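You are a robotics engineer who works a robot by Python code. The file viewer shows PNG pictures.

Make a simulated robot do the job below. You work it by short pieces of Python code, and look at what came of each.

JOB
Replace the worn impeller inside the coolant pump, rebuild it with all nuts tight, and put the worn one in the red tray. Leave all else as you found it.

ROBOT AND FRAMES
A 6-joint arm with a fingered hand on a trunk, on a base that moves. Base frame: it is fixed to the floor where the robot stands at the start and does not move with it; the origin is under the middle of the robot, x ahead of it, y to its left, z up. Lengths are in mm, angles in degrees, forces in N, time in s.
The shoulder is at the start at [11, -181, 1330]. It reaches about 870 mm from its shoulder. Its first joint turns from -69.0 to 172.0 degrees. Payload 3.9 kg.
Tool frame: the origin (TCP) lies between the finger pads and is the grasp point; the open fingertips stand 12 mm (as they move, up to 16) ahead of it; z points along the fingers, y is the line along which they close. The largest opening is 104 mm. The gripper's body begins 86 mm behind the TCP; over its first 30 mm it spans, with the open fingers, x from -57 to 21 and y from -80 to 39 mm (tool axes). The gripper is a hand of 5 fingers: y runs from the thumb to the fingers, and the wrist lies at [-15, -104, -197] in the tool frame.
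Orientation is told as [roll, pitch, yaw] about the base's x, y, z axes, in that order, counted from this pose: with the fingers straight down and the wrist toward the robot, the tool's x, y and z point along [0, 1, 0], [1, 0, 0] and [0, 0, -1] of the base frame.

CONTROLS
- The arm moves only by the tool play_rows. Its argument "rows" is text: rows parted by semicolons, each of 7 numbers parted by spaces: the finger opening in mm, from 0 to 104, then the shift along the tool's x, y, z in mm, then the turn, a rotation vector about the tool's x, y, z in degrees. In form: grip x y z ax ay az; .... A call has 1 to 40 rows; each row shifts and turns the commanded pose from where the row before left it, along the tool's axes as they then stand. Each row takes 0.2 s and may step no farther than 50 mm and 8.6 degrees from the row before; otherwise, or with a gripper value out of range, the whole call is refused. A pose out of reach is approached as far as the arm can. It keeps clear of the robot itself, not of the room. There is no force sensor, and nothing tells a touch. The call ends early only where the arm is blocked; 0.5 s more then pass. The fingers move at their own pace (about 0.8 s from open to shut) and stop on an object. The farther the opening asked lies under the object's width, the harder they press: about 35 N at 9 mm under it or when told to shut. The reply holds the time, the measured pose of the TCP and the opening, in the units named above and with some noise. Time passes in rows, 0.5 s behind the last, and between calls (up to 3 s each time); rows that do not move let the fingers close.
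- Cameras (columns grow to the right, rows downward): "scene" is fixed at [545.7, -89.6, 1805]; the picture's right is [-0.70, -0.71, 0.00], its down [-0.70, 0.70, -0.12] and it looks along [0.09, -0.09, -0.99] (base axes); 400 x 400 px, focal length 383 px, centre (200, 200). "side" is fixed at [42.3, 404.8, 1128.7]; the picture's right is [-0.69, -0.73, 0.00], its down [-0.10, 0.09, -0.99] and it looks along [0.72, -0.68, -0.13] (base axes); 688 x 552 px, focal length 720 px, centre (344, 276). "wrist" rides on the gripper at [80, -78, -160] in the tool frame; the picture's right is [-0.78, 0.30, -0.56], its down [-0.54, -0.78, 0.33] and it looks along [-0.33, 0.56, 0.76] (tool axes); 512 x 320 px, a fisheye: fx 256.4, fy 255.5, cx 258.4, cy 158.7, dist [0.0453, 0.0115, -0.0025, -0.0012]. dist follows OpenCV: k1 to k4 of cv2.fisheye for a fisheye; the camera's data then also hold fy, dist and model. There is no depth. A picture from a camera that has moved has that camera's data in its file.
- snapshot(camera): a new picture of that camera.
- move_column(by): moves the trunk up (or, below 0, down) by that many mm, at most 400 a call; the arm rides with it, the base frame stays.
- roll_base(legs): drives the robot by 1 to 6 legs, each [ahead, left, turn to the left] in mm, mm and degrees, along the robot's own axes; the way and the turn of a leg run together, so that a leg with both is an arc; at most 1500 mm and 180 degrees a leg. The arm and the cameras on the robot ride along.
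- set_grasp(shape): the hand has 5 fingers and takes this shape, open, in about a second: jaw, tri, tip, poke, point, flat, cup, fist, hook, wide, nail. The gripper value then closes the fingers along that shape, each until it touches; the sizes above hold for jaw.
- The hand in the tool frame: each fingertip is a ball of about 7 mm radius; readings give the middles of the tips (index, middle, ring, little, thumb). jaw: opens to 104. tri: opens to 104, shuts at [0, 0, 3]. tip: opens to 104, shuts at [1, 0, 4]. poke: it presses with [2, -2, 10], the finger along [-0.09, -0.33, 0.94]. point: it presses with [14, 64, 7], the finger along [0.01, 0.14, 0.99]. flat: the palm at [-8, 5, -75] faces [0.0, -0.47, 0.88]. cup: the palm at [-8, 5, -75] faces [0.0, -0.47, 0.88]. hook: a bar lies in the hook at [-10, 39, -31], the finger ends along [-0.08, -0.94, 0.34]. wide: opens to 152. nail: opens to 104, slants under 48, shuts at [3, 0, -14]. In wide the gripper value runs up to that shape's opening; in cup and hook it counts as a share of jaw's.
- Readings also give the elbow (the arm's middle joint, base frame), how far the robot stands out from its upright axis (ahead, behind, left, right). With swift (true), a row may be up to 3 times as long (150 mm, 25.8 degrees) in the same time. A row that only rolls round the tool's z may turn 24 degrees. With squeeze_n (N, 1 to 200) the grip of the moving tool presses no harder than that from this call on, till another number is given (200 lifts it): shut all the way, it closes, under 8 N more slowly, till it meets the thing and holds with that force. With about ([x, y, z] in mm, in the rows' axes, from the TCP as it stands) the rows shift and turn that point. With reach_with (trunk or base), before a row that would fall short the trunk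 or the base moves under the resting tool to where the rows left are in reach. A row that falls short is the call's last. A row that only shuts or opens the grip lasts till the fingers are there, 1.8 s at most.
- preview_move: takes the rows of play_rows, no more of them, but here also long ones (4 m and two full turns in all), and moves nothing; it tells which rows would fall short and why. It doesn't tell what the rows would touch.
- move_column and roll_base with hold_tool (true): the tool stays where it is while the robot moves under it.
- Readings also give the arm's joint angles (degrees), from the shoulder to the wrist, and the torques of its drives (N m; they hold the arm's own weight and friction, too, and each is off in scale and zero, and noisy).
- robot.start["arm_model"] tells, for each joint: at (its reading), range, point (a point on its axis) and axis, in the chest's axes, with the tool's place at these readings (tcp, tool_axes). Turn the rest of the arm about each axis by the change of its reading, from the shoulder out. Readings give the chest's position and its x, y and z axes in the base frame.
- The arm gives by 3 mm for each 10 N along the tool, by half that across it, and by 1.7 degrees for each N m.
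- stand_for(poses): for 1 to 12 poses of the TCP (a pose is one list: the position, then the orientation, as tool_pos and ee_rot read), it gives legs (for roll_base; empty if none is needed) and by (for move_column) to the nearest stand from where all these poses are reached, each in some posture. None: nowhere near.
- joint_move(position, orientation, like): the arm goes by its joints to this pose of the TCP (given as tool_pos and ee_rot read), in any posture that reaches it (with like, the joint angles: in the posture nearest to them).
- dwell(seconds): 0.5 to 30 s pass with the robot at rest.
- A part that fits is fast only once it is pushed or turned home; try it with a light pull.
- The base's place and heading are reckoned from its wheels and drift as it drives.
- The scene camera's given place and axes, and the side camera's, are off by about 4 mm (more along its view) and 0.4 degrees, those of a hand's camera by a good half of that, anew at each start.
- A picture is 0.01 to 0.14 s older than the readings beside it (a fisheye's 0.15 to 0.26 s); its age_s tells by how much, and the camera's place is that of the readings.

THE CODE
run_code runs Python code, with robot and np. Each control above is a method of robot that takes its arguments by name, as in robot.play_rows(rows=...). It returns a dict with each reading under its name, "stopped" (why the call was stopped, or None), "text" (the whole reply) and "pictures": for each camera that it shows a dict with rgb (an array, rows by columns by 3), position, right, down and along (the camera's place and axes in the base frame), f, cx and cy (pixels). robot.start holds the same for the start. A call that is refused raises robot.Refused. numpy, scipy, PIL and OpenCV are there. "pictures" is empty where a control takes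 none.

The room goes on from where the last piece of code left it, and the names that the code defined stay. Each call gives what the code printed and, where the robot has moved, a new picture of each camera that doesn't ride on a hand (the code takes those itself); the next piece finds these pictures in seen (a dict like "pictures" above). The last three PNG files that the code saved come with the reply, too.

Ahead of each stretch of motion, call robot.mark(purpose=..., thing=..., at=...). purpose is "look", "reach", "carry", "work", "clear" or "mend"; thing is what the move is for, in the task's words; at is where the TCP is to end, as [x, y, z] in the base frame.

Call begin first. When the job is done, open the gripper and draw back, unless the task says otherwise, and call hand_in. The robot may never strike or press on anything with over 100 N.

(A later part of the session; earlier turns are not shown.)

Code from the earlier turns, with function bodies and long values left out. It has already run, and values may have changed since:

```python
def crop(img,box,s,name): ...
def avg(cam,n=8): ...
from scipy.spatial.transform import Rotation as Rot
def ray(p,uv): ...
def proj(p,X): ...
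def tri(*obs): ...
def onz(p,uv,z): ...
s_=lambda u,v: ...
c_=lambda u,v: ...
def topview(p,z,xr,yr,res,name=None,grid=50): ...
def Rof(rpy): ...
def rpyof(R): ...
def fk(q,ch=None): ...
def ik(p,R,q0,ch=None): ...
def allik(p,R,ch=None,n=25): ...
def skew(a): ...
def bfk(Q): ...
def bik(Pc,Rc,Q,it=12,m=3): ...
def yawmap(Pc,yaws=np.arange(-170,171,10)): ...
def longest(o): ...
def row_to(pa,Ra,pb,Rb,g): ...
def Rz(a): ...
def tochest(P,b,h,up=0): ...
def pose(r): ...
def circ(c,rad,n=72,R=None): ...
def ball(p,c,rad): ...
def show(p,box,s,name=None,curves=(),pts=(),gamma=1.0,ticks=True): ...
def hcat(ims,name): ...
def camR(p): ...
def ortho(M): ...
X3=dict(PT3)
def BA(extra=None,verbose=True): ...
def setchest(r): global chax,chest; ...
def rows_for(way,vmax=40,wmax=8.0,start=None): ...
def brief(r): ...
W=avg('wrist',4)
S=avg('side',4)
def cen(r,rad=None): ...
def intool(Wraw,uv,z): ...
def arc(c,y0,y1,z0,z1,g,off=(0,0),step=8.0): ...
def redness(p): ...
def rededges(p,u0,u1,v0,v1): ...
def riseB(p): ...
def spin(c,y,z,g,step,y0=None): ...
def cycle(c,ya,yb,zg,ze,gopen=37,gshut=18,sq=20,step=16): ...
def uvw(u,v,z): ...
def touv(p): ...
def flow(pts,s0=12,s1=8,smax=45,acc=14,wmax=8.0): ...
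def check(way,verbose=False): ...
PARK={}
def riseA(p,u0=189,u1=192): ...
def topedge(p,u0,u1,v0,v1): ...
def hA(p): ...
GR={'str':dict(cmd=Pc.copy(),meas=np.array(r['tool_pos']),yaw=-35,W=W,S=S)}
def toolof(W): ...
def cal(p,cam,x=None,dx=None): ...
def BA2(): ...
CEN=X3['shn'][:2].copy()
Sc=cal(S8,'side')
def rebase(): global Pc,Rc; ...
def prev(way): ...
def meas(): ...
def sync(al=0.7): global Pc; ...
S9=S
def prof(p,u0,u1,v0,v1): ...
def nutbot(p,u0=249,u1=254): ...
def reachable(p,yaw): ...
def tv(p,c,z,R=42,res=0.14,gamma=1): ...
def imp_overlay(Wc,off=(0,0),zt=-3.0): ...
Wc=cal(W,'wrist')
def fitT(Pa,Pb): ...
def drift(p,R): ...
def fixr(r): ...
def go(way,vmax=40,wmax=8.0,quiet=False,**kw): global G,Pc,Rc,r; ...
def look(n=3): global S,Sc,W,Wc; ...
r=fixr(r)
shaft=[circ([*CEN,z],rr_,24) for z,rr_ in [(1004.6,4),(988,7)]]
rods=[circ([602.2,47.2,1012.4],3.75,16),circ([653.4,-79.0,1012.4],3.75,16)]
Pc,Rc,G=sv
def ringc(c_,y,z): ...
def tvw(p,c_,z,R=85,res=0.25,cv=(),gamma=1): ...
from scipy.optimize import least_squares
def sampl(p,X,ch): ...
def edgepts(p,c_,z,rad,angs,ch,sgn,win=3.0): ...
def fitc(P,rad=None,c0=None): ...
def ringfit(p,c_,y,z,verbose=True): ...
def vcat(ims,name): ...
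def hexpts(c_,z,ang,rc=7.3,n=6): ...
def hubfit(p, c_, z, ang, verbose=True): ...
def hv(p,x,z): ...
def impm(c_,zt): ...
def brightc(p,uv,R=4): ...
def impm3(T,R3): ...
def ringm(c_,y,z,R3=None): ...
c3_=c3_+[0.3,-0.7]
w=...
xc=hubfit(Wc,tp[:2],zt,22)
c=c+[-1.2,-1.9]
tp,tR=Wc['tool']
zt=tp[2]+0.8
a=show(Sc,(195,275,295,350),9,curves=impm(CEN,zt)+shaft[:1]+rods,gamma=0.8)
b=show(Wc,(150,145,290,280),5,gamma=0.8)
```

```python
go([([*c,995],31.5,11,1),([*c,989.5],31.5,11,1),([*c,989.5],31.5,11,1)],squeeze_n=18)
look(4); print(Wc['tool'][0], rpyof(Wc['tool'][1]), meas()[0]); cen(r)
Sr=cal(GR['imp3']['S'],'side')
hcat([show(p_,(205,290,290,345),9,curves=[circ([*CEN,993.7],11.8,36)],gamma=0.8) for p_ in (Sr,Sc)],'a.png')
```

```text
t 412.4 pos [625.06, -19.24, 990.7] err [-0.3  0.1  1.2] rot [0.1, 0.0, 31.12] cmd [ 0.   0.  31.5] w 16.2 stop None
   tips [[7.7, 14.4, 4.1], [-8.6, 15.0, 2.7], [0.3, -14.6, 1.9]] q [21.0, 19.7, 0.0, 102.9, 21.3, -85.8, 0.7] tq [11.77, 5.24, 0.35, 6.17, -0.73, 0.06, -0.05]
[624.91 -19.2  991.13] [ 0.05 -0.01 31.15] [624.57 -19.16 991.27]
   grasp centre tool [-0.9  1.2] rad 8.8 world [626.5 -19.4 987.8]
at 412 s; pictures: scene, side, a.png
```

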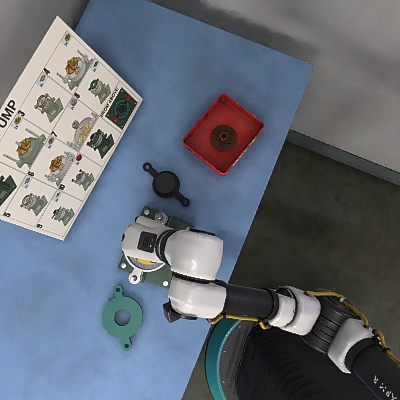

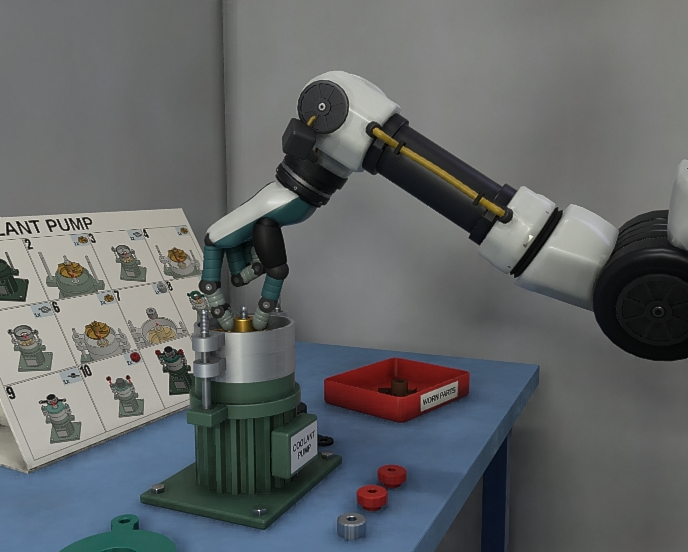

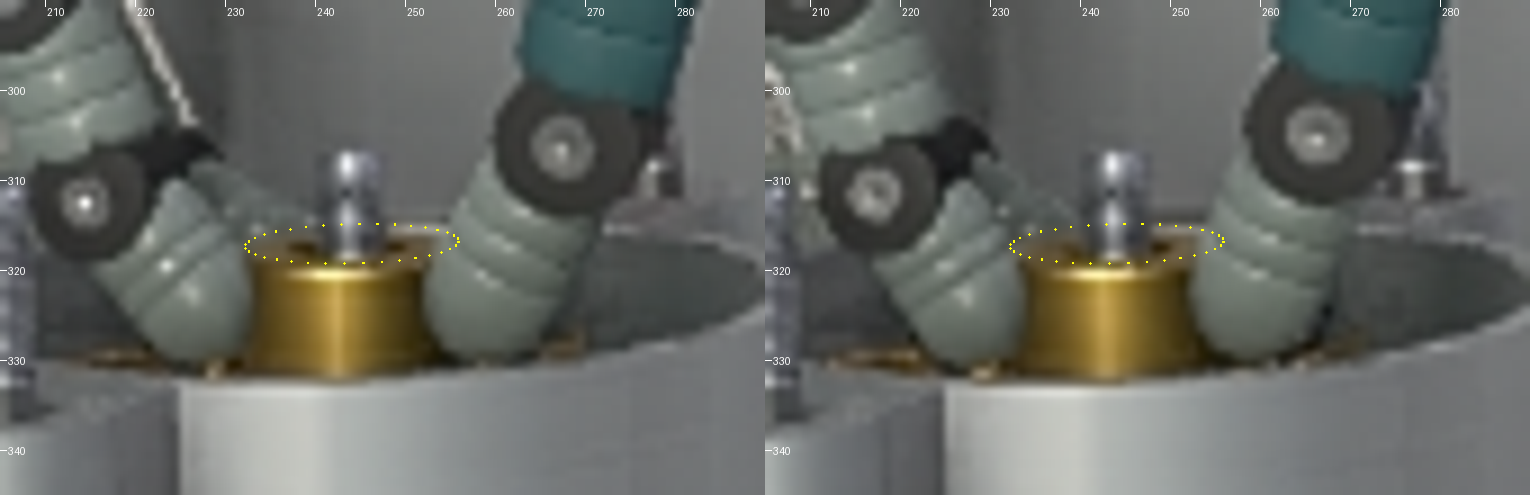

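```python
robot.mark(purpose='clear',thing='top impeller',at=[625.5,-19,1022])
go([(Pc.copy(),31.5,35,1),([*c,1000],31.5,35,1),([*c,1021],33,35,1)])
robot.mark(purpose='reach',thing='shaft nut',at=[476,-17,832])
n0=np.array([476.3,-17.6])
w2=flow([([603,-19,1034],40,35),([545,-19,1022],52,35),([492,-18,960],60,35),([*n0,885],62,35),([*n0,852],62,35)],s0=20,s1=7)+[([*n0,852],62,35,1)]*2
assert check(w2) and prev(w2)
go(w2)
look(4); print(Wc['tool'][0], rpyof(Wc['tool'][1]), meas()[0])
zt=820.8+13.1
Wp_=cal(PARK['shn']['W'],'wrist')
cv=[circ([*n0,zt],12.5,36),circ([*n0,zt],4,16)]
tp,tR=Wc['tool']; tips=[tp+tR@np.array(t) for t in np.array(r['fingertips'])[[0,1,4]]]
hcat([tvw(Wp_,n0,zt,R=25,res=0.1,cv=cv),tvw(Wc,n0,zt,R=25,res=0.1,cv=cv),show(Sc,(305,470,400,552),6,curves=[ball(Sc,t,7) for t in tips]+cv,gamma=0.8)],'a.png')
```

```text
t 414.2 pos [623.35, -20.43, 1022.3] err [-2.  -1.1  1.3] rot [0.1, 0.1, 32.82] cmd [ 0.  0. 33.] w 34.7 stop None
   tips [[8.6, 23.9, 4.3], [-9.0, 23.4, 3.4], [-0.4, -25.9, 2.6]] q [23.6, 21.2, 0.0, 105.3, 23.9, -90.7, 0.8] tq [12.58, 5.91, 0.28, 5.91, -0.63, 0.8, 0.07]
check rows 10 err 0.0 sv 58 qmin [ -6.  21. 110.  32. -92. -28.] qmax [ 21.  33. 124.  45. -71.  -2.] elbow zmin [ 150. -233. 1020.]
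preview: every row is in reach
t 417.1 pos [476.76, -18.33, 853.2] err [ 0.5 -0.7  1.2] rot [0.0, -0.2, 61.62] cmd [ 0.  0. 62.] w 34.1 stop None
   tips [[8.6, 23.9, 4.3], [-9.0, 23.4, 3.4], [0.3, -24.2, 3.1]] q [-5.8, 20.0, 0.0, 112.3, 37.3, -71.8, -27.5] tq [7.27, 5.53, -0.12, 7.23, -0.43, 0.54, -0.08]
[476.5  -18.05 852.86] [ 0.01 -0.18 61.59] [476.46 -18.25 852.67]
at 417 s; pictures: scene, side, a.png
```

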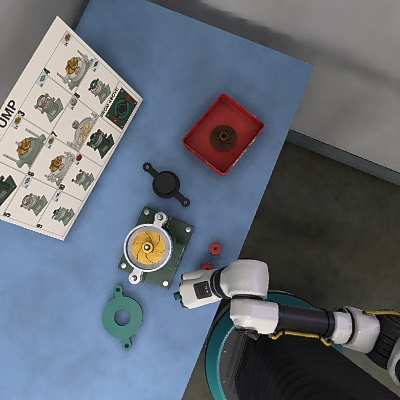

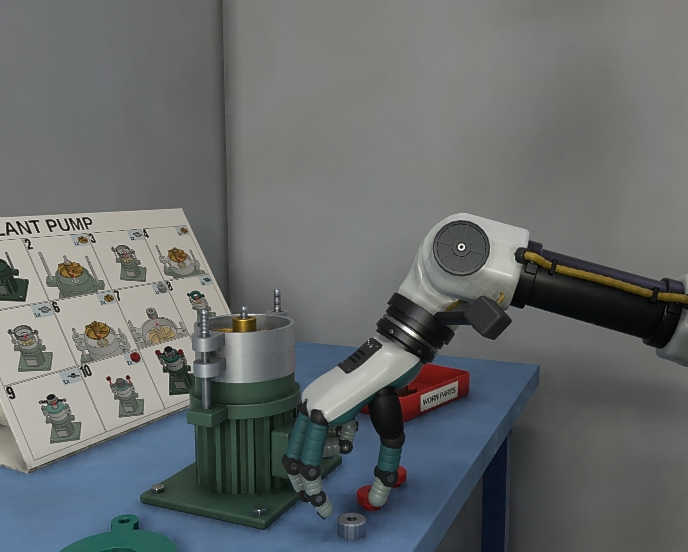

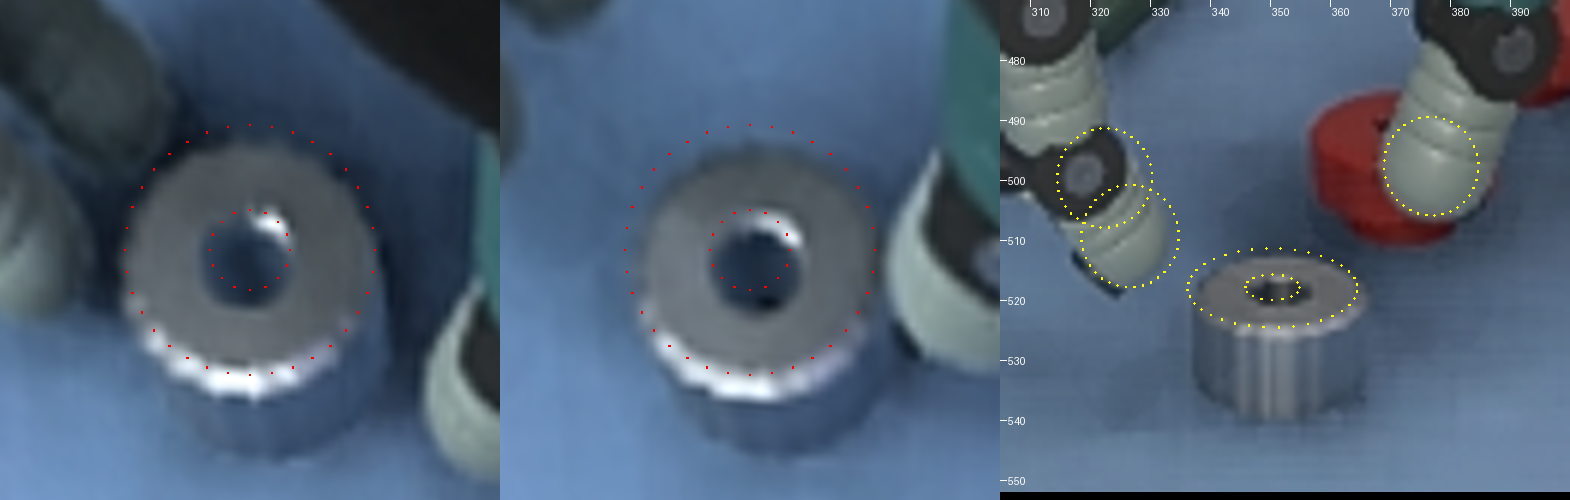

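```python
n0=n0+[-0.3,-0.6]
go([([*n0,841],62,35,1),([*n0,831.4],62,35,1),([*n0,831.4],62,35,1)])
look(4); print(Wc['tool'][0], rpyof(Wc['tool'][1]), meas()[0])
def nutfit(p,c_,z,rad=12.5,hole=5.0,ch=(1,0,0),verbose=True):
    # dark hole in the top face
    from scipy.optimize import minimize
    def sc_(x): return -(np.minimum(sampl(p,circ([*x,z],hole+1.2,24),ch),140)-np.minimum(sampl(p,circ([*x,z],hole-1.2,24),ch),140)).mean()
    best=min((minimize(sc_,np.array(c_)+d_,method='Nelder-Mead',options=dict(initial_simplex=np.array(c_)+d_+np.array([[0,0],[1,0],[0,1]]))) for d_ in ([0,0],[2,0],[-2,0],[0,2],[0,-2])),key=lambda s:s.fun)
    tp,tR=p['tool']; ct=tR.T@(np.r_[best.x,z]-tp)
    if verbose: print('nut',best.x.round(2),'tool',ct.round(2),round(best.fun))
    return best.x
xn=nutfit(Wc,n0,833.9,hole=4.6)
tp,tR=Wc['tool']; tips=[tp+tR@np.array(t) for t in np.array(r['fingertips'])[[0,1,4]]]
cv=[circ([*xn,833.9],12.5,36),circ([*xn,833.9],4.6,16)]
hcat([tvw(Wc,xn,833.9,R=25,res=0.1,cv=cv),show(Sc,(305,480,400,552),7,curves=[ball(Sc,t,7) for t in tips]+cv,gamma=0.8)],'a.png')
```

```text
t 417.9 pos [475.96, -18.52, 832.5] err [-0.  -0.3  1.1] rot [0.0, -0.2, 61.62] cmd [ 0.  0. 62.] w 34.1 stop None
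   tips [[8.6, 23.9, 4.3], [-9.0, 23.4, 3.4], [0.3, -24.2, 3.1]] q [-5.9, 18.9, 0.0, 109.0, 37.1, -69.3, -30.0] tq [7.1, 5.38, 0.38, 6.7, -0.36, 0.68, 0.0]
[476.59 -18.33 832.92] [ 0.04 -0.14 61.63] [476.72 -18.39 833.01]
nut [473.93 -18.58] tool [ 2.23 -1.48 -0.98] -58
at 418 s; pictures: scene, side, a.png
```

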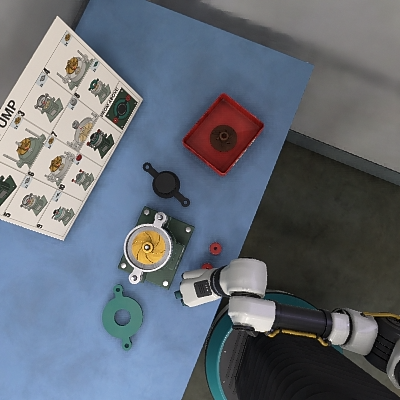

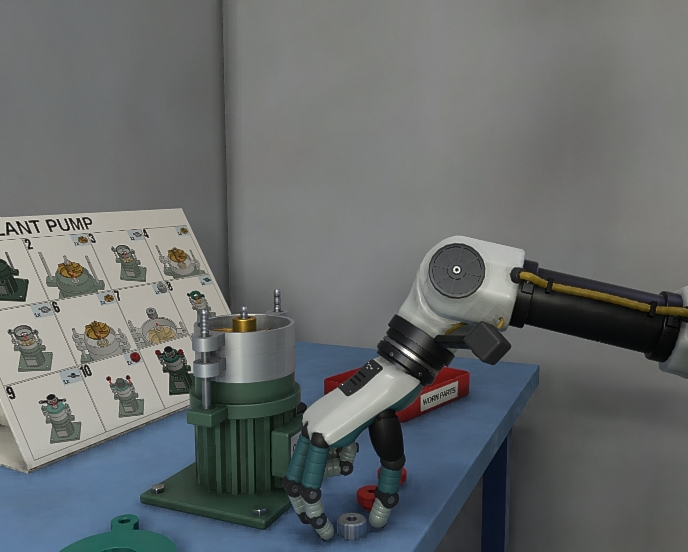

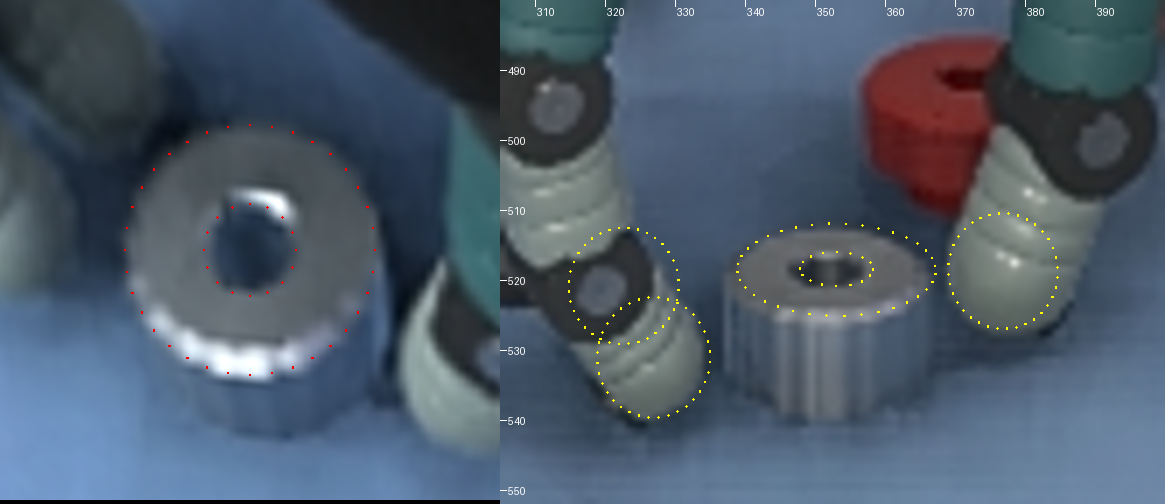

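```python
n0=n0+[-1.3,-0.5]
go([([*n0,831.4],62,33,1),([*n0,831.4],62,13,1),([*n0,831.4],62,13,1)],squeeze_n=20)
robot.mark(purpose='carry',thing='shaft nut onto the shaft',at=[627,-17,1011])
go([([*n0,838],62,13,1),([*n0,853],62,13,1)],squeeze_n=20)
look(4); print(Wc['tool'][0], rpyof(Wc['tool'][1]), meas()[0]); cen(r)
tp,tR=Wc['tool']; zt=tp[2]+0.8
xn=nutfit(Wc,tp[:2],zt,hole=4.6)
tips=[tp+tR@np.array(t) for t in np.array(r['fingertips'])[[0,1,4]]]
cv=[circ([*xn,zt],12.5,36),circ([*xn,zt],4.6,16),circ([*xn,zt-13],12.5,36)]
hcat([tvw(Wc,xn,zt,R=25,res=0.1,cv=cv),show(Sc,(305,465,400,535),7,curves=cv,gamma=0.8)],'a.png')
```

```text
t 419.4 pos [473.86, -18.71, 833.1] err [-0.8 -0.   1.7] rot [0.0, -0.2, 61.62] cmd [ 0.  0. 62.] w 16.4 stop None
   tips [[8.8, 15.8, 3.8], [-9.0, 13.7, 4.8], [-1.6, -17.2, 3.3]] q [-6.2, 18.8, 0.0, 109.3, 36.9, -69.2, -30.0] tq [6.98, 4.81, 0.34, 6.65, -0.42, 0.54, 0.05]
t 420.3 pos [473.76, -18.21, 855.4] err [-0.9  0.5  2.4] rot [0.0, -0.2, 61.62] cmd [ 0.  0. 62.] w 18.0 stop None
   tips [[8.8, 15.3, 4.5], [-9.4, 14.3, 3.0], [-0.7, -17.9, 2.9]] q [-6.3, 20.3, 0.0, 113.1, 37.3, -71.9, -27.1] tq [6.79, 5.22, 0.02, 6.5, -0.36, 0.66, 0.03]
[474.23 -18.1  854.79] [-0.03 -0.13 61.67] [473.89 -17.85 855.01]
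   grasp centre tool [ 0.5 -0.3] rad 10.7 world [473.2 -18.2 851.9]
nut [472.91 -17.31] tool [ 1.53  0.07 -0.8 ] -54
at 420 s; pictures: scene, side, a.png
```

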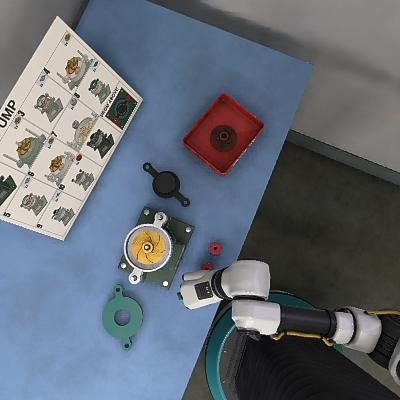

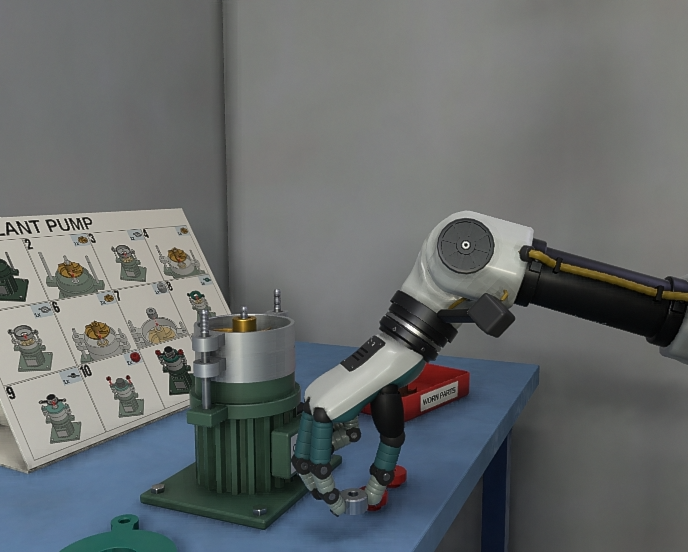

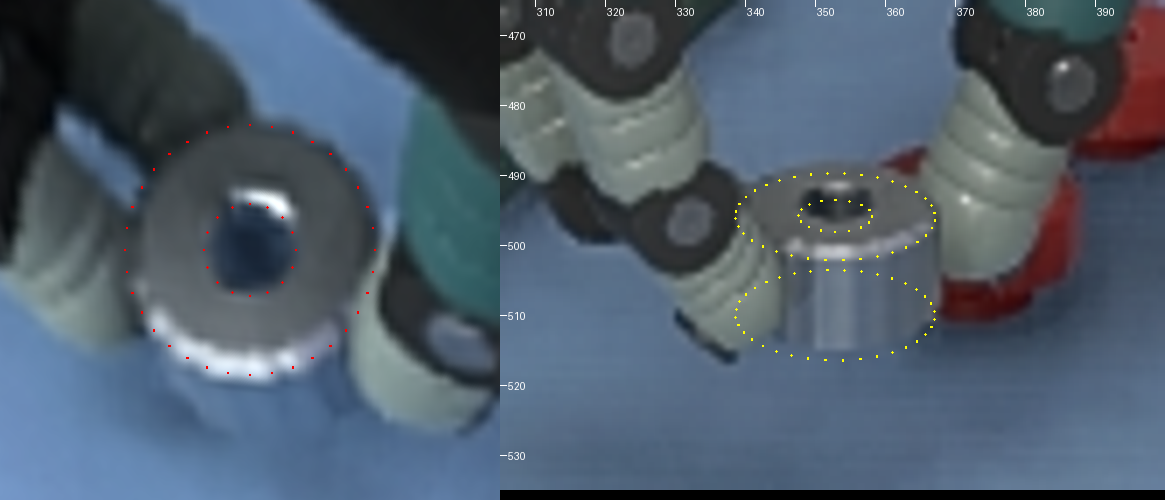

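```python
sc=np.array([627.7,-15.9])
c=np.array([628.0,-16.4])
w=flow([([478,-19,900],64,13),([497,-19,975],70,13),([555,-19,1026],84,13),([612,-17,1033],99,13),([*c,1028],103,13),([*c,1020],104,13)],s0=14,s1=5,smax=40,acc=12)+[([*c,1020],104,13,1)]*2
assert check(w) and prev(w)
go(w,squeeze_n=20)
look(5); print(Wc['tool'][0], rpyof(Wc['tool'][1]), meas()[0]); cen(r)
tp,tR=Wc['tool']; zt=tp[2]+1.5
xn=nutfit(Wc,tp[:2],zt,hole=4.6)
cv=[circ([*CEN,zt],12.5,36),circ([*CEN,zt],4.6,16),circ([*CEN,zt-13],12.5,36)]
a=show(Sc,(205,270,285,330),12,curves=cv+shaft[:1],gamma=0.8)
b=show(Wc,(205,165,295,255),8,curves=shaft[:1]+[circ([*CEN,993.7],11.8,36),circ([*CEN,988.3],50,120)]+[circ([*xn,zt],12.5,36)],gamma=0.8)
hcat([a,b],'a.png')
show(Wc,(150,100,380,320),4,'b.png',curves=rods+[circ([*CEN,988.3],50,120)])
```

```text
check rows 12 err 0.0 sv 60 qmin [  -6.   23.   73.   40. -109.  -69.] qmax [ 44.  37. 122.  67. -73. -20.] elbow zmin [ 155. -242. 1024.]
preview: every row is in reach
t 423.9 pos [625.87, -16.15, 1018.2] err [-2.1  0.2 -1.8] rot [0.0, 0.3, 103.62] cmd [  0.   0. 104.] w 17.1 stop None
   tips [[8.8, 15.3, 4.5], [-7.3, 13.2, 4.1], [-0.7, -17.9, 2.9]] q [42.3, 26.0, 0.0, 76.1, 60.8, -109.6, -66.9] tq [16.7, 6.43, 0.3, 5.21, 0.12, 0.17, -0.02]
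[ 625.25  -16.39 1018.52] [  0.06   0.34 103.56] [ 625.25  -16.39 1018.52]
   grasp centre tool [ 2.7 -0.9] rad 10.3 world [ 623.4  -17.7 1014.4]
nut [623.48 -17.59] tool [ 2.   -0.76 -1.49] -70
at 424 s; pictures: scene, side, a.png, b.png
```

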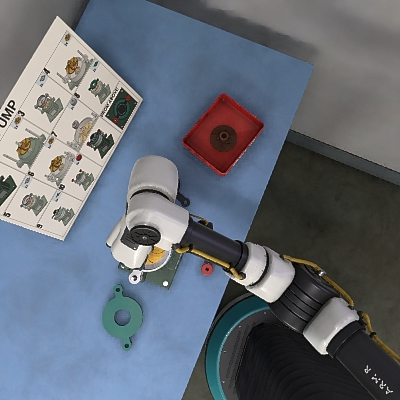

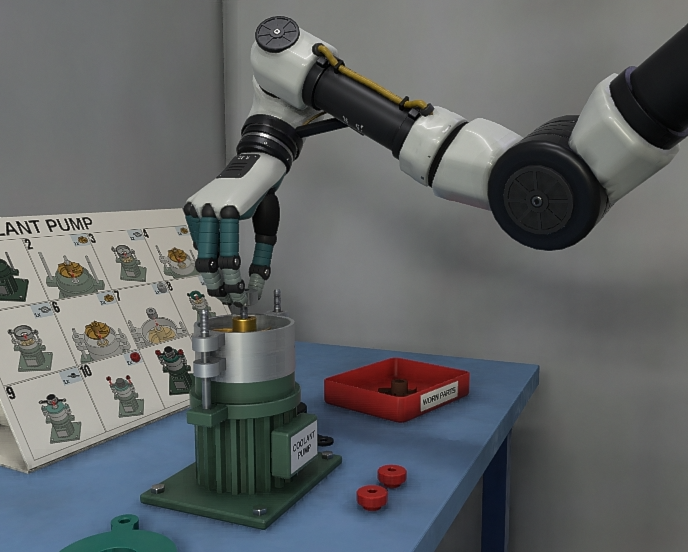

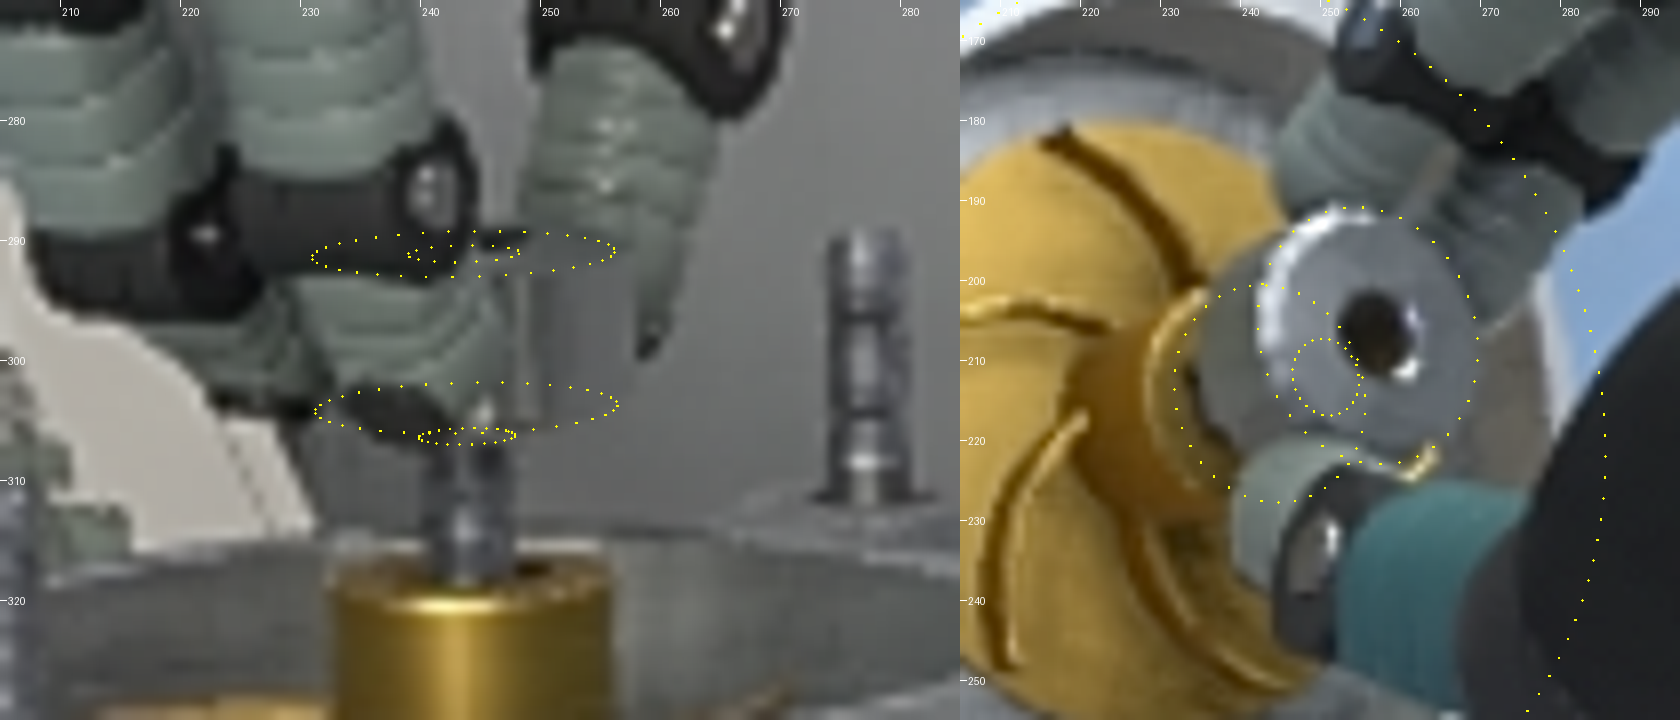

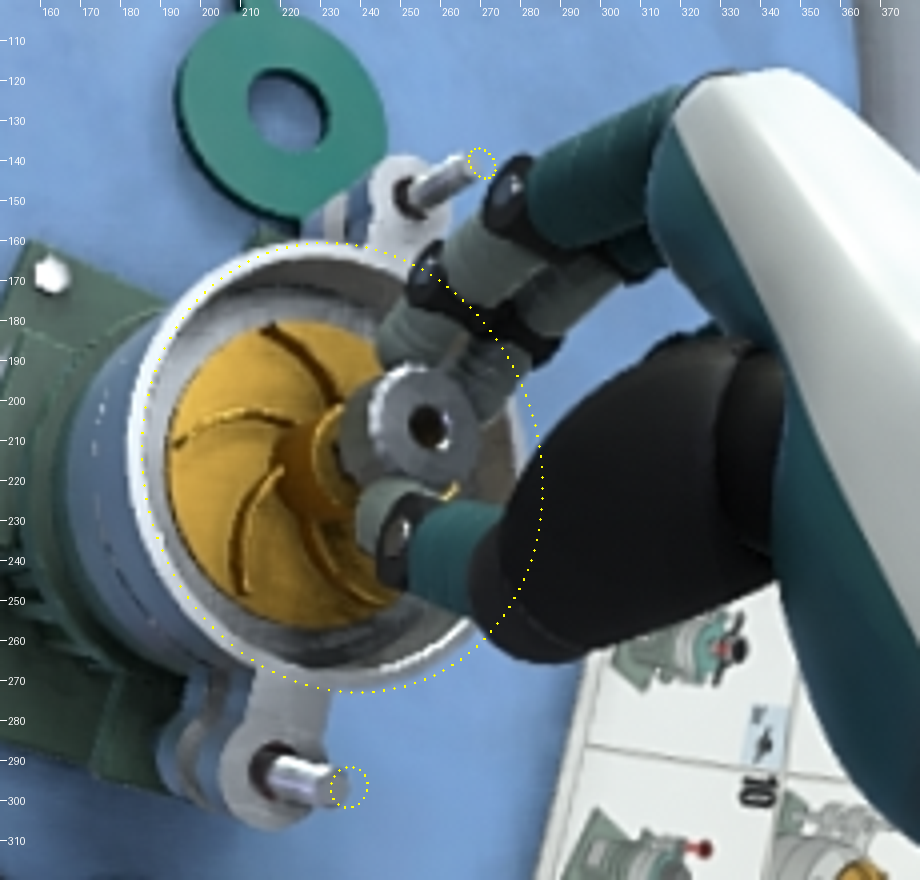

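```python
look(8)
def showfit(Wx,name):
    cvs=rods+[circ([*CEN,993.7],11.8,36),circ([*CEN,971.4],36,90),circ([*(CEN+[-0.6,-0.65]),988.3],50,120)]
    pts=[X3[k] for k in ('b1','b2','b3')]
    show(Wx,(150,120,300,320),6,name,curves=cvs,pts=pts)
showfit(Wc,'a.png')
show(S,(222,280,268,322),24,'b.png',gamma=0.7)
```

```text
at 424 s; pictures: a.png, b.png
```

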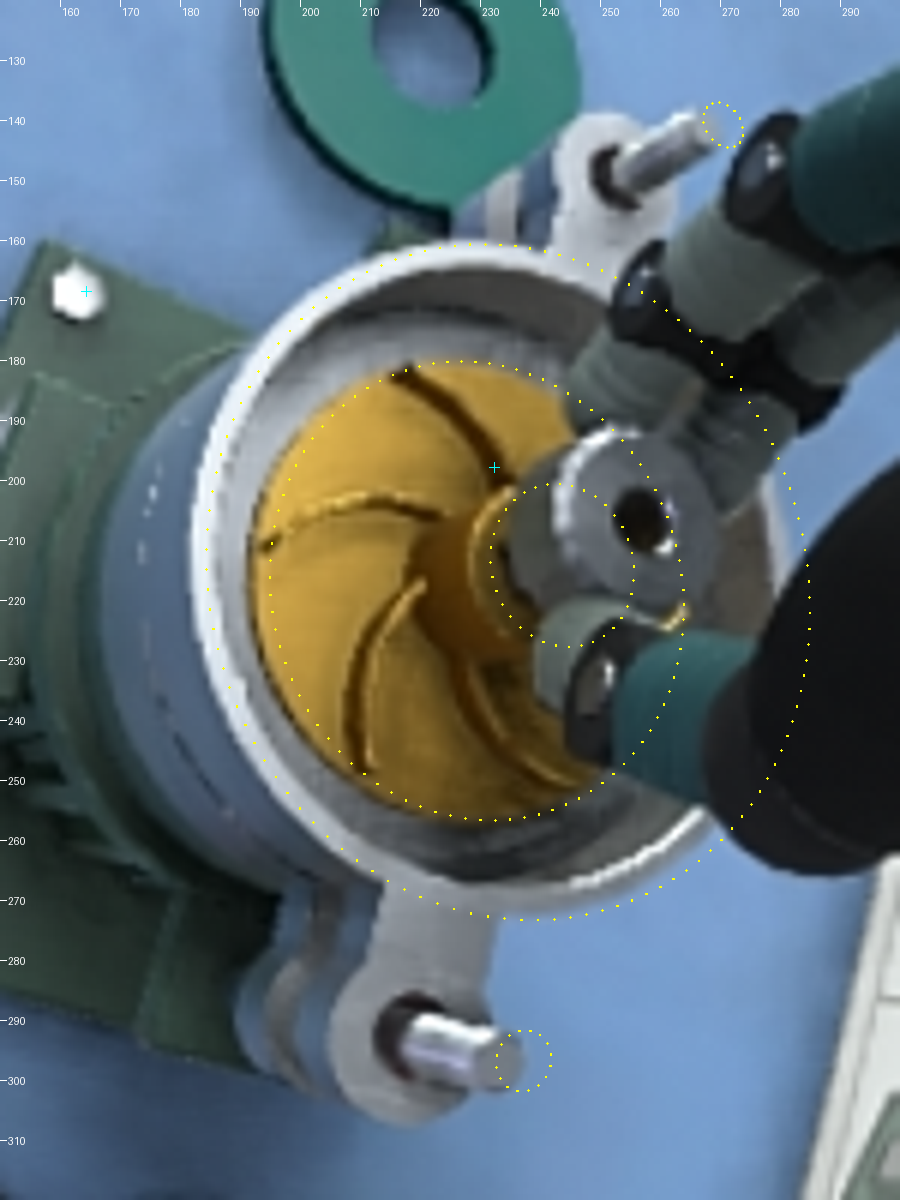

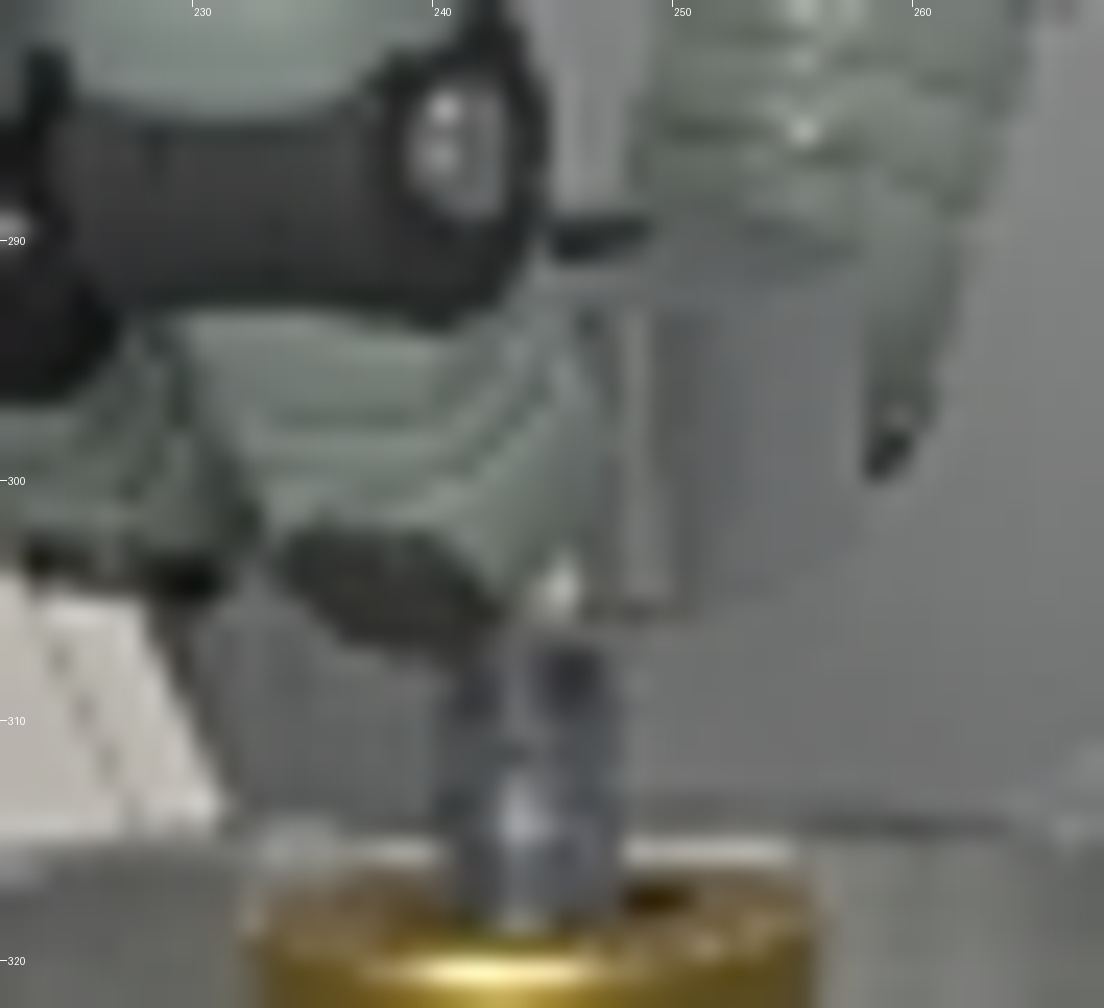

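```python
def pnp(W,obs,sig=(3,3,1.0,0.25,0.25,0.3)):
    def f(dx):
        q=cal(W,'wrist',dx=dx); return np.r_[np.concatenate([(proj(q,X)-uv)/0.4 for X,uv in obs]),dx/np.array(sig)]
    s_=least_squares(f,np.zeros(6)); q=cal(W,'wrist',dx=s_.x); tp,tR=W['tool']
    q['tool']=(tp+s_.x[:3],Rot.from_rotvec(np.radians(s_.x[3:])).as_matrix()@tR)
    print('pnp dx',s_.x.round(2),'res',(s_.fun[:-6]*0.4).round(1),'TCP',q['tool'][0].round(2)); return q
dc=np.r_[CEN,971.4]
W2=pnp(W,[(X3['rodB'],(232.8,296.7)),(X3['rodA'],(266.3,141.7)),(X3['b2'],(162.8,168.5)),(dc,proj(Wc,dc)+[-3.4,0.1])])
for z in (1020,1021,1022): nutfit(W2,CEN,z,hole=4.6)
xn=nutfit(W2,CEN,1021,hole=4.6)
print(tri((W2,proj(W2,np.r_[xn,1021])),(Sc,(245,289.8))))
cv=[circ([*xn,1021],12.5,36),circ([*xn,1021],4.6,16),circ([*xn,1021-13],12.5,36)]
a=show(Sc,(222,280,268,322),16,gamma=0.7,curves=cv+shaft[:1])
b=show(W2,(215,175,285,245),10,curves=cv+shaft[:1]+[circ([*CEN,993.7],11.8,36)]); hcat([a,b],'a.png')
```

```text
pnp dx [ 1.97  1.58  2.35 -0.09  0.05 -0.04] res [-0.1  0.1  0.6 -0.5 -0.3  0.3 -0.1  0.1] TCP [ 627.22  -14.81 1020.87]
nut [626.36 -14.59] tool [0.78 0.42 0.87] -71
nut [625.98 -15.19] tool [ 1.3  -0.08 -0.13] -70
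nut [625.59 -15.78] tool [ 1.81 -0.57 -1.12] -69
nut [625.98 -15.19] tool [ 1.3  -0.08 -0.13] -70
(array([ 625.54,  -15.81, 1021.76]), [0.19, 0.19])
at 424 s; pictures: a.png
```

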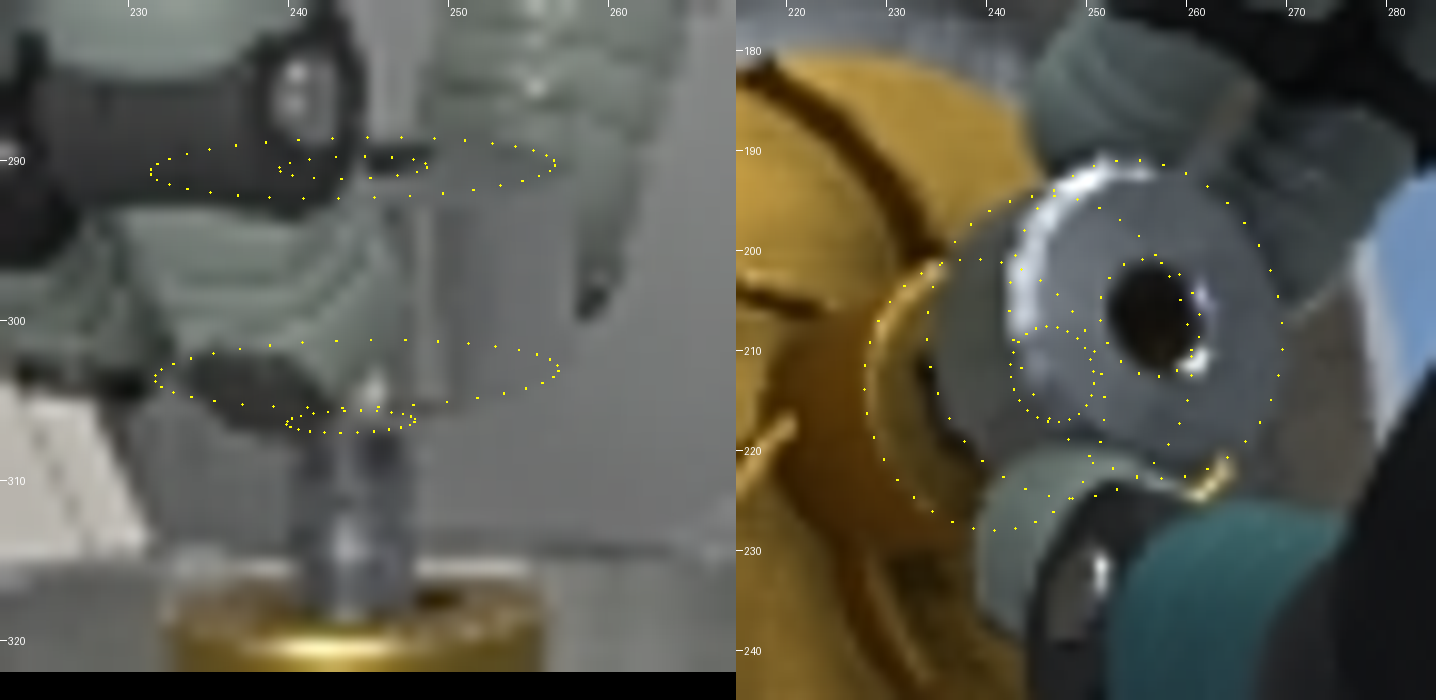

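```python
c=c+[1.9,-0.45]
go([([*c,1020],104,13,1),([*c,1019],104,13,1),([*c,1013],104,13,2),([*c,1013],104,13,1)],squeeze_n=20)
look(6); print(Wc['tool'][0], rpyof(Wc['tool'][1]), meas()[0]); cen(r)
xn=nutfit(Wc,Wc['tool'][0][:2],Wc['tool'][0][2]+0.8,hole=4.6)
zt=1014.7
cv=[circ([*CEN,zt],12.5,36),circ([*CEN,zt],4.6,16),circ([*CEN,zt-13.5],12.5,36)]
a=show(Sc,(222,285,268,327),16,gamma=0.7,curves=cv+shaft[:1])
b=show(Wc,(215,175,285,245),10); hcat([a,b],'a.png')
```

```text
t 425.1 pos [627.76, -18.05, 1013.3] err [-2.1 -1.2  0.3] rot [0.0, 0.3, 103.62] cmd [  0.   0. 104.] w 17.6 stop None
   tips [[9.5, 16.3, 4.2], [-8.9, 14.0, 4.6], [-0.5, -17.9, 2.1]] q [42.6, 25.8, 0.0, 74.3, 60.1, -109.0, -68.3] tq [16.4, 5.6, -0.31, 5.34, -0.22, 0.19, -0.07]
[ 628.06  -17.56 1013.19] [  0.02   0.29 103.64] [ 628.06  -17.56 1013.19]
   grasp centre tool [ 2.2 -0.1] rad 11.0 world [ 625.6  -18.7 1009.7]
nut [625.95 -18.02] tool [ 2.16  0.05 -0.8 ] -76
at 425 s; pictures: scene, side, a.png
```

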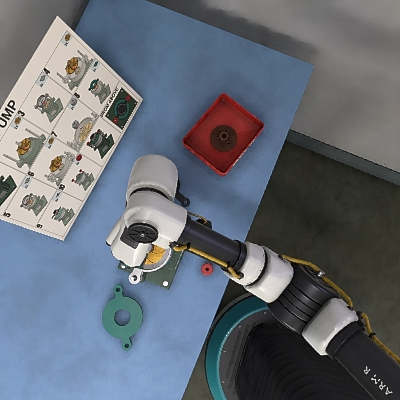

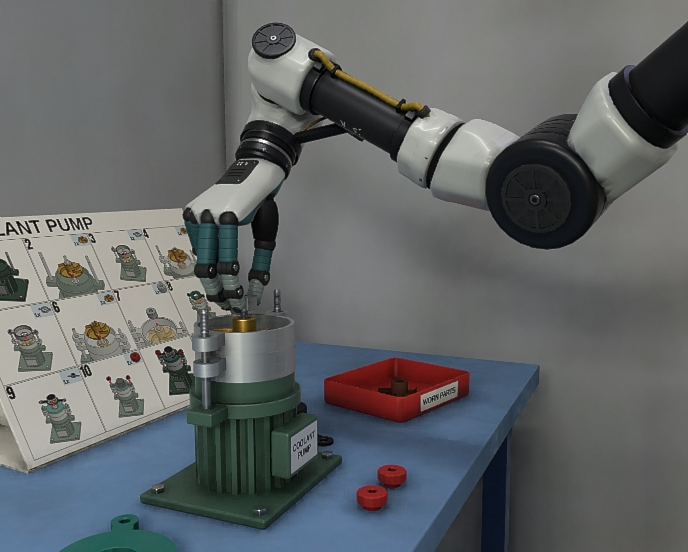

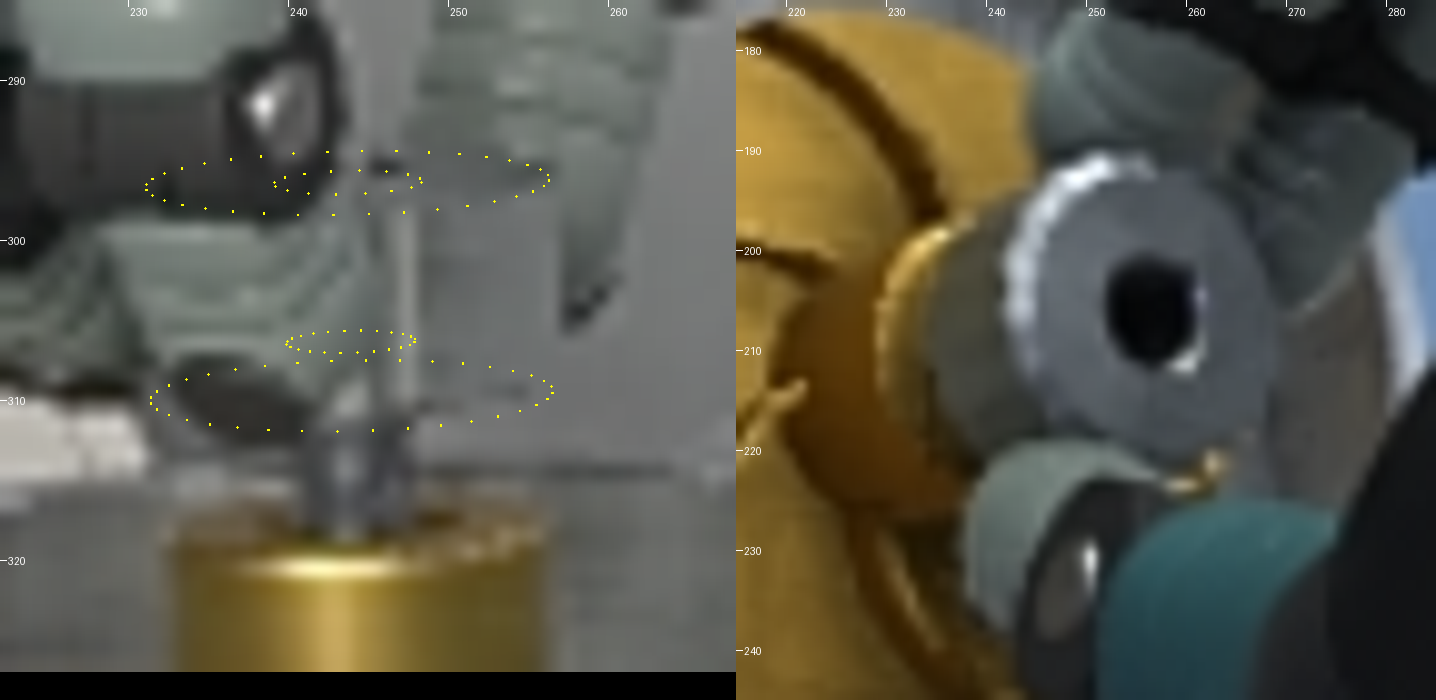

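```python
robot.mark(purpose='work',thing='screw the shaft nut on',at=[627.7,-16,1006])
c0=np.array([627.8,-17.1])
go([([*c,1009.2],104,13,2),([*c,1009.2],104,13,1)],squeeze_n=20)
look(5); print('bottom edge',prof(S,245,248,300,322)); Sa=S
w=arc(c0,104,-64,1009.2,1008.4,13,off=(1.8,0),step=8.4)
w=arc(c0,104,-64,1009.2,1008.4,13,off=(1.8,0),step=8.0)
assert check(w) and prev(w)
go(w,squeeze_n=20)
look(5); print(Wc['tool'][0], rpyof(Wc['tool'][1]), meas()[0]); cen(r)
hcat([show(p_,(222,285,268,327),11,gamma=0.7) for p_ in (Sa,S,S9)],'a.png')
show(Wc,(215,175,285,245),8,'b.png')
```

```text
t 426.2 pos [629.47, -17.56, 1009.8] err [-0.4 -0.7  0.6] rot [0.1, 0.2, 103.62] cmd [  0.   0. 104.] w 18.4 stop None
   tips [[10.6, 16.0, 3.8], [-9.4, 14.3, 2.7], [-0.4, -16.5, 2.1]] q [42.6, 25.6, 0.0, 73.7, 59.9, -108.6, -68.8] tq [17.09, 6.44, 0.88, 5.59, -0.3, 0.44, -0.05]
bottom edge [64 70 81 80 79 83 81 82 78 84 86 82 80 75 47 25 25 23  9 23 87 22]
check rows 21 err 0.0 sv 75 qmin [  23.   -1.   74.  -40. -108.  -62.] qmax [ 39.  29. 103.  61. -87.  78.] elbow zmin [ 268. -102. 1044.]
preview: every row is in reach
t 431.0 pos [624.46, -18.54, 1009.5] err [-1.7 -0.7  1.1] rot [-0.1, -0.4, -64.48] cmd [  0.   0. -64.] w 16.8 stop None
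   tips [[9.0, 14.8, 3.3], [-9.0, 13.0, 4.3], [-1.4, -17.7, 3.5]] q [37.9, -2.0, 0.0, 74.2, -41.6, -108.4, 77.7] tq [17.6, 1.47, 0.13, 6.53, -1.49, 0.48, 0.12]
[ 623.91  -18.96 1009.62] [ -0.09  -0.38 -64.48] [ 623.91  -18.96 1009.62]
   grasp centre tool [ 1.5 -0.7] rad 10.2 world [ 625.5  -17.3 1005.8]
at 431 s; pictures: scene, side, a.png, b.png
```

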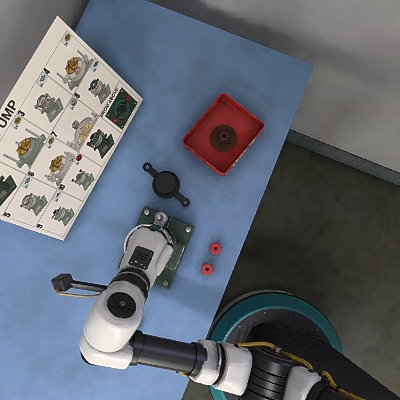

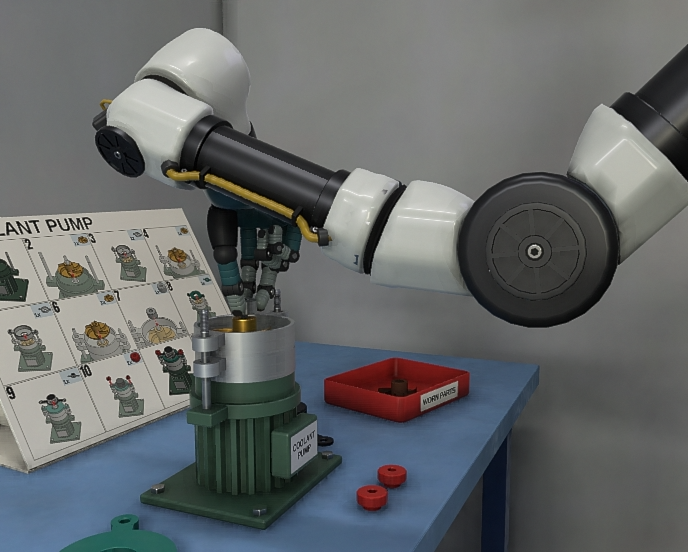

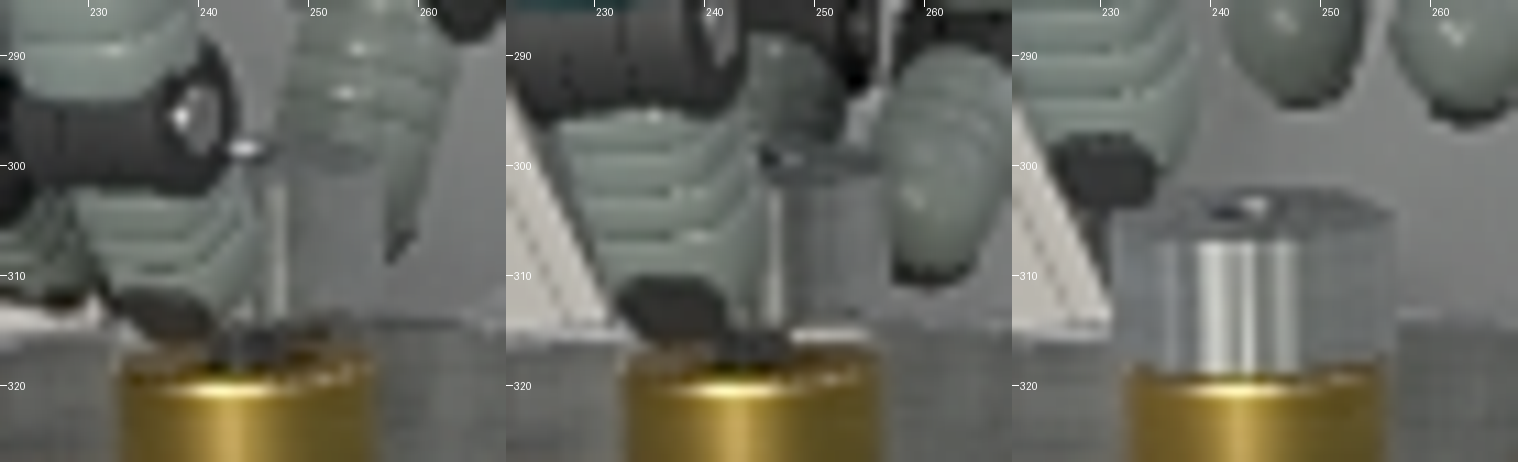

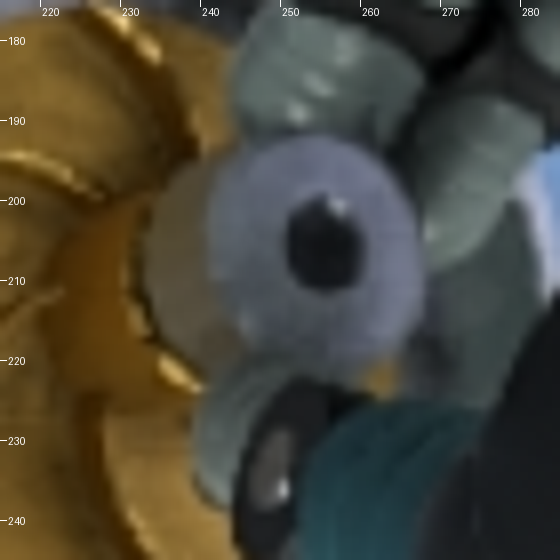

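```python
def edgeb(p,u0=245,u1=248,v0=306,v1=323):
    pr=p['rgb'][v0:v1,u0:u1,2].astype(float).mean(1); pl=np.median(pr[0:5]); hh=0.62*pl
    i=3+np.where(pr[3:]<hh)[0][0]; return round(v0+.5+i-(hh-pr[i])/(pr[i-1]-pr[i]),2)
print(edgeb(Sa),edgeb(S),edgeb(S9))
cs=np.array([628.2,-16.8]); z=1008.9
for k in range(2):
    cycle(cs,104,-66,z,z-0.6,gopen=33,gshut=14,sq=20,step=16); z-=0.6
    look(4); cen(r); print('edge',edgeb(S),edgeb(S,249,253),prof(S,245,248,306,322))
hcat([show(S,(222,285,268,327),12,gamma=0.7),show(Wc,(215,175,285,245),7)],'a.png')
```

```text
314.37 315.11 318.86
t 437.4 pos [626.07, -17.65, 1009.8] err [-2.1 -0.8  1.5] rot [0.2, -0.3, -66.38] cmd [  0.   0. -66.] w 17.9 stop None
   tips [[9.0, 14.8, 3.3], [-9.2, 14.7, 3.1], [-0.3, -17.3, 3.1]] q [38.7, -1.9, 0.0, 72.8, -41.5, -109.0, 79.7] tq [14.78, 1.28, 0.45, 5.4, -1.13, 0.14, -0.02]
   grasp centre tool [-0.  0.] rad 10.3 world [ 626.1  -17.7 1006.6]
edge 316.02 316.4 [61 62 64 65 69 71 67 70 78 45 35 23  5 24 87 21]
t 444.1 pos [625.56, -18.44, 1010.1] err [-2.6 -1.6  2.4] rot [0.2, -0.1, -66.38] cmd [  0.   0. -66.] w 19.1 stop None
   tips [[8.1, 15.7, 2.7], [-9.2, 14.7, 3.1], [0.3, -17.9, 1.8]] q [38.5, -1.9, 0.0, 73.2, -41.3, -109.0, 79.8] tq [17.08, 2.71, 0.3, 6.38, -2.15, -0.14, 0.08]
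   grasp centre tool [ 0.3 -0.2] rad 10.7 world [ 625.8  -18.1 1007.6]
edge 316.21 315.91 [103 103 102 104 106 110 109 106 113 105  48  20   3  23  88  21]
at 444 s; pictures: scene, side, a.png
```

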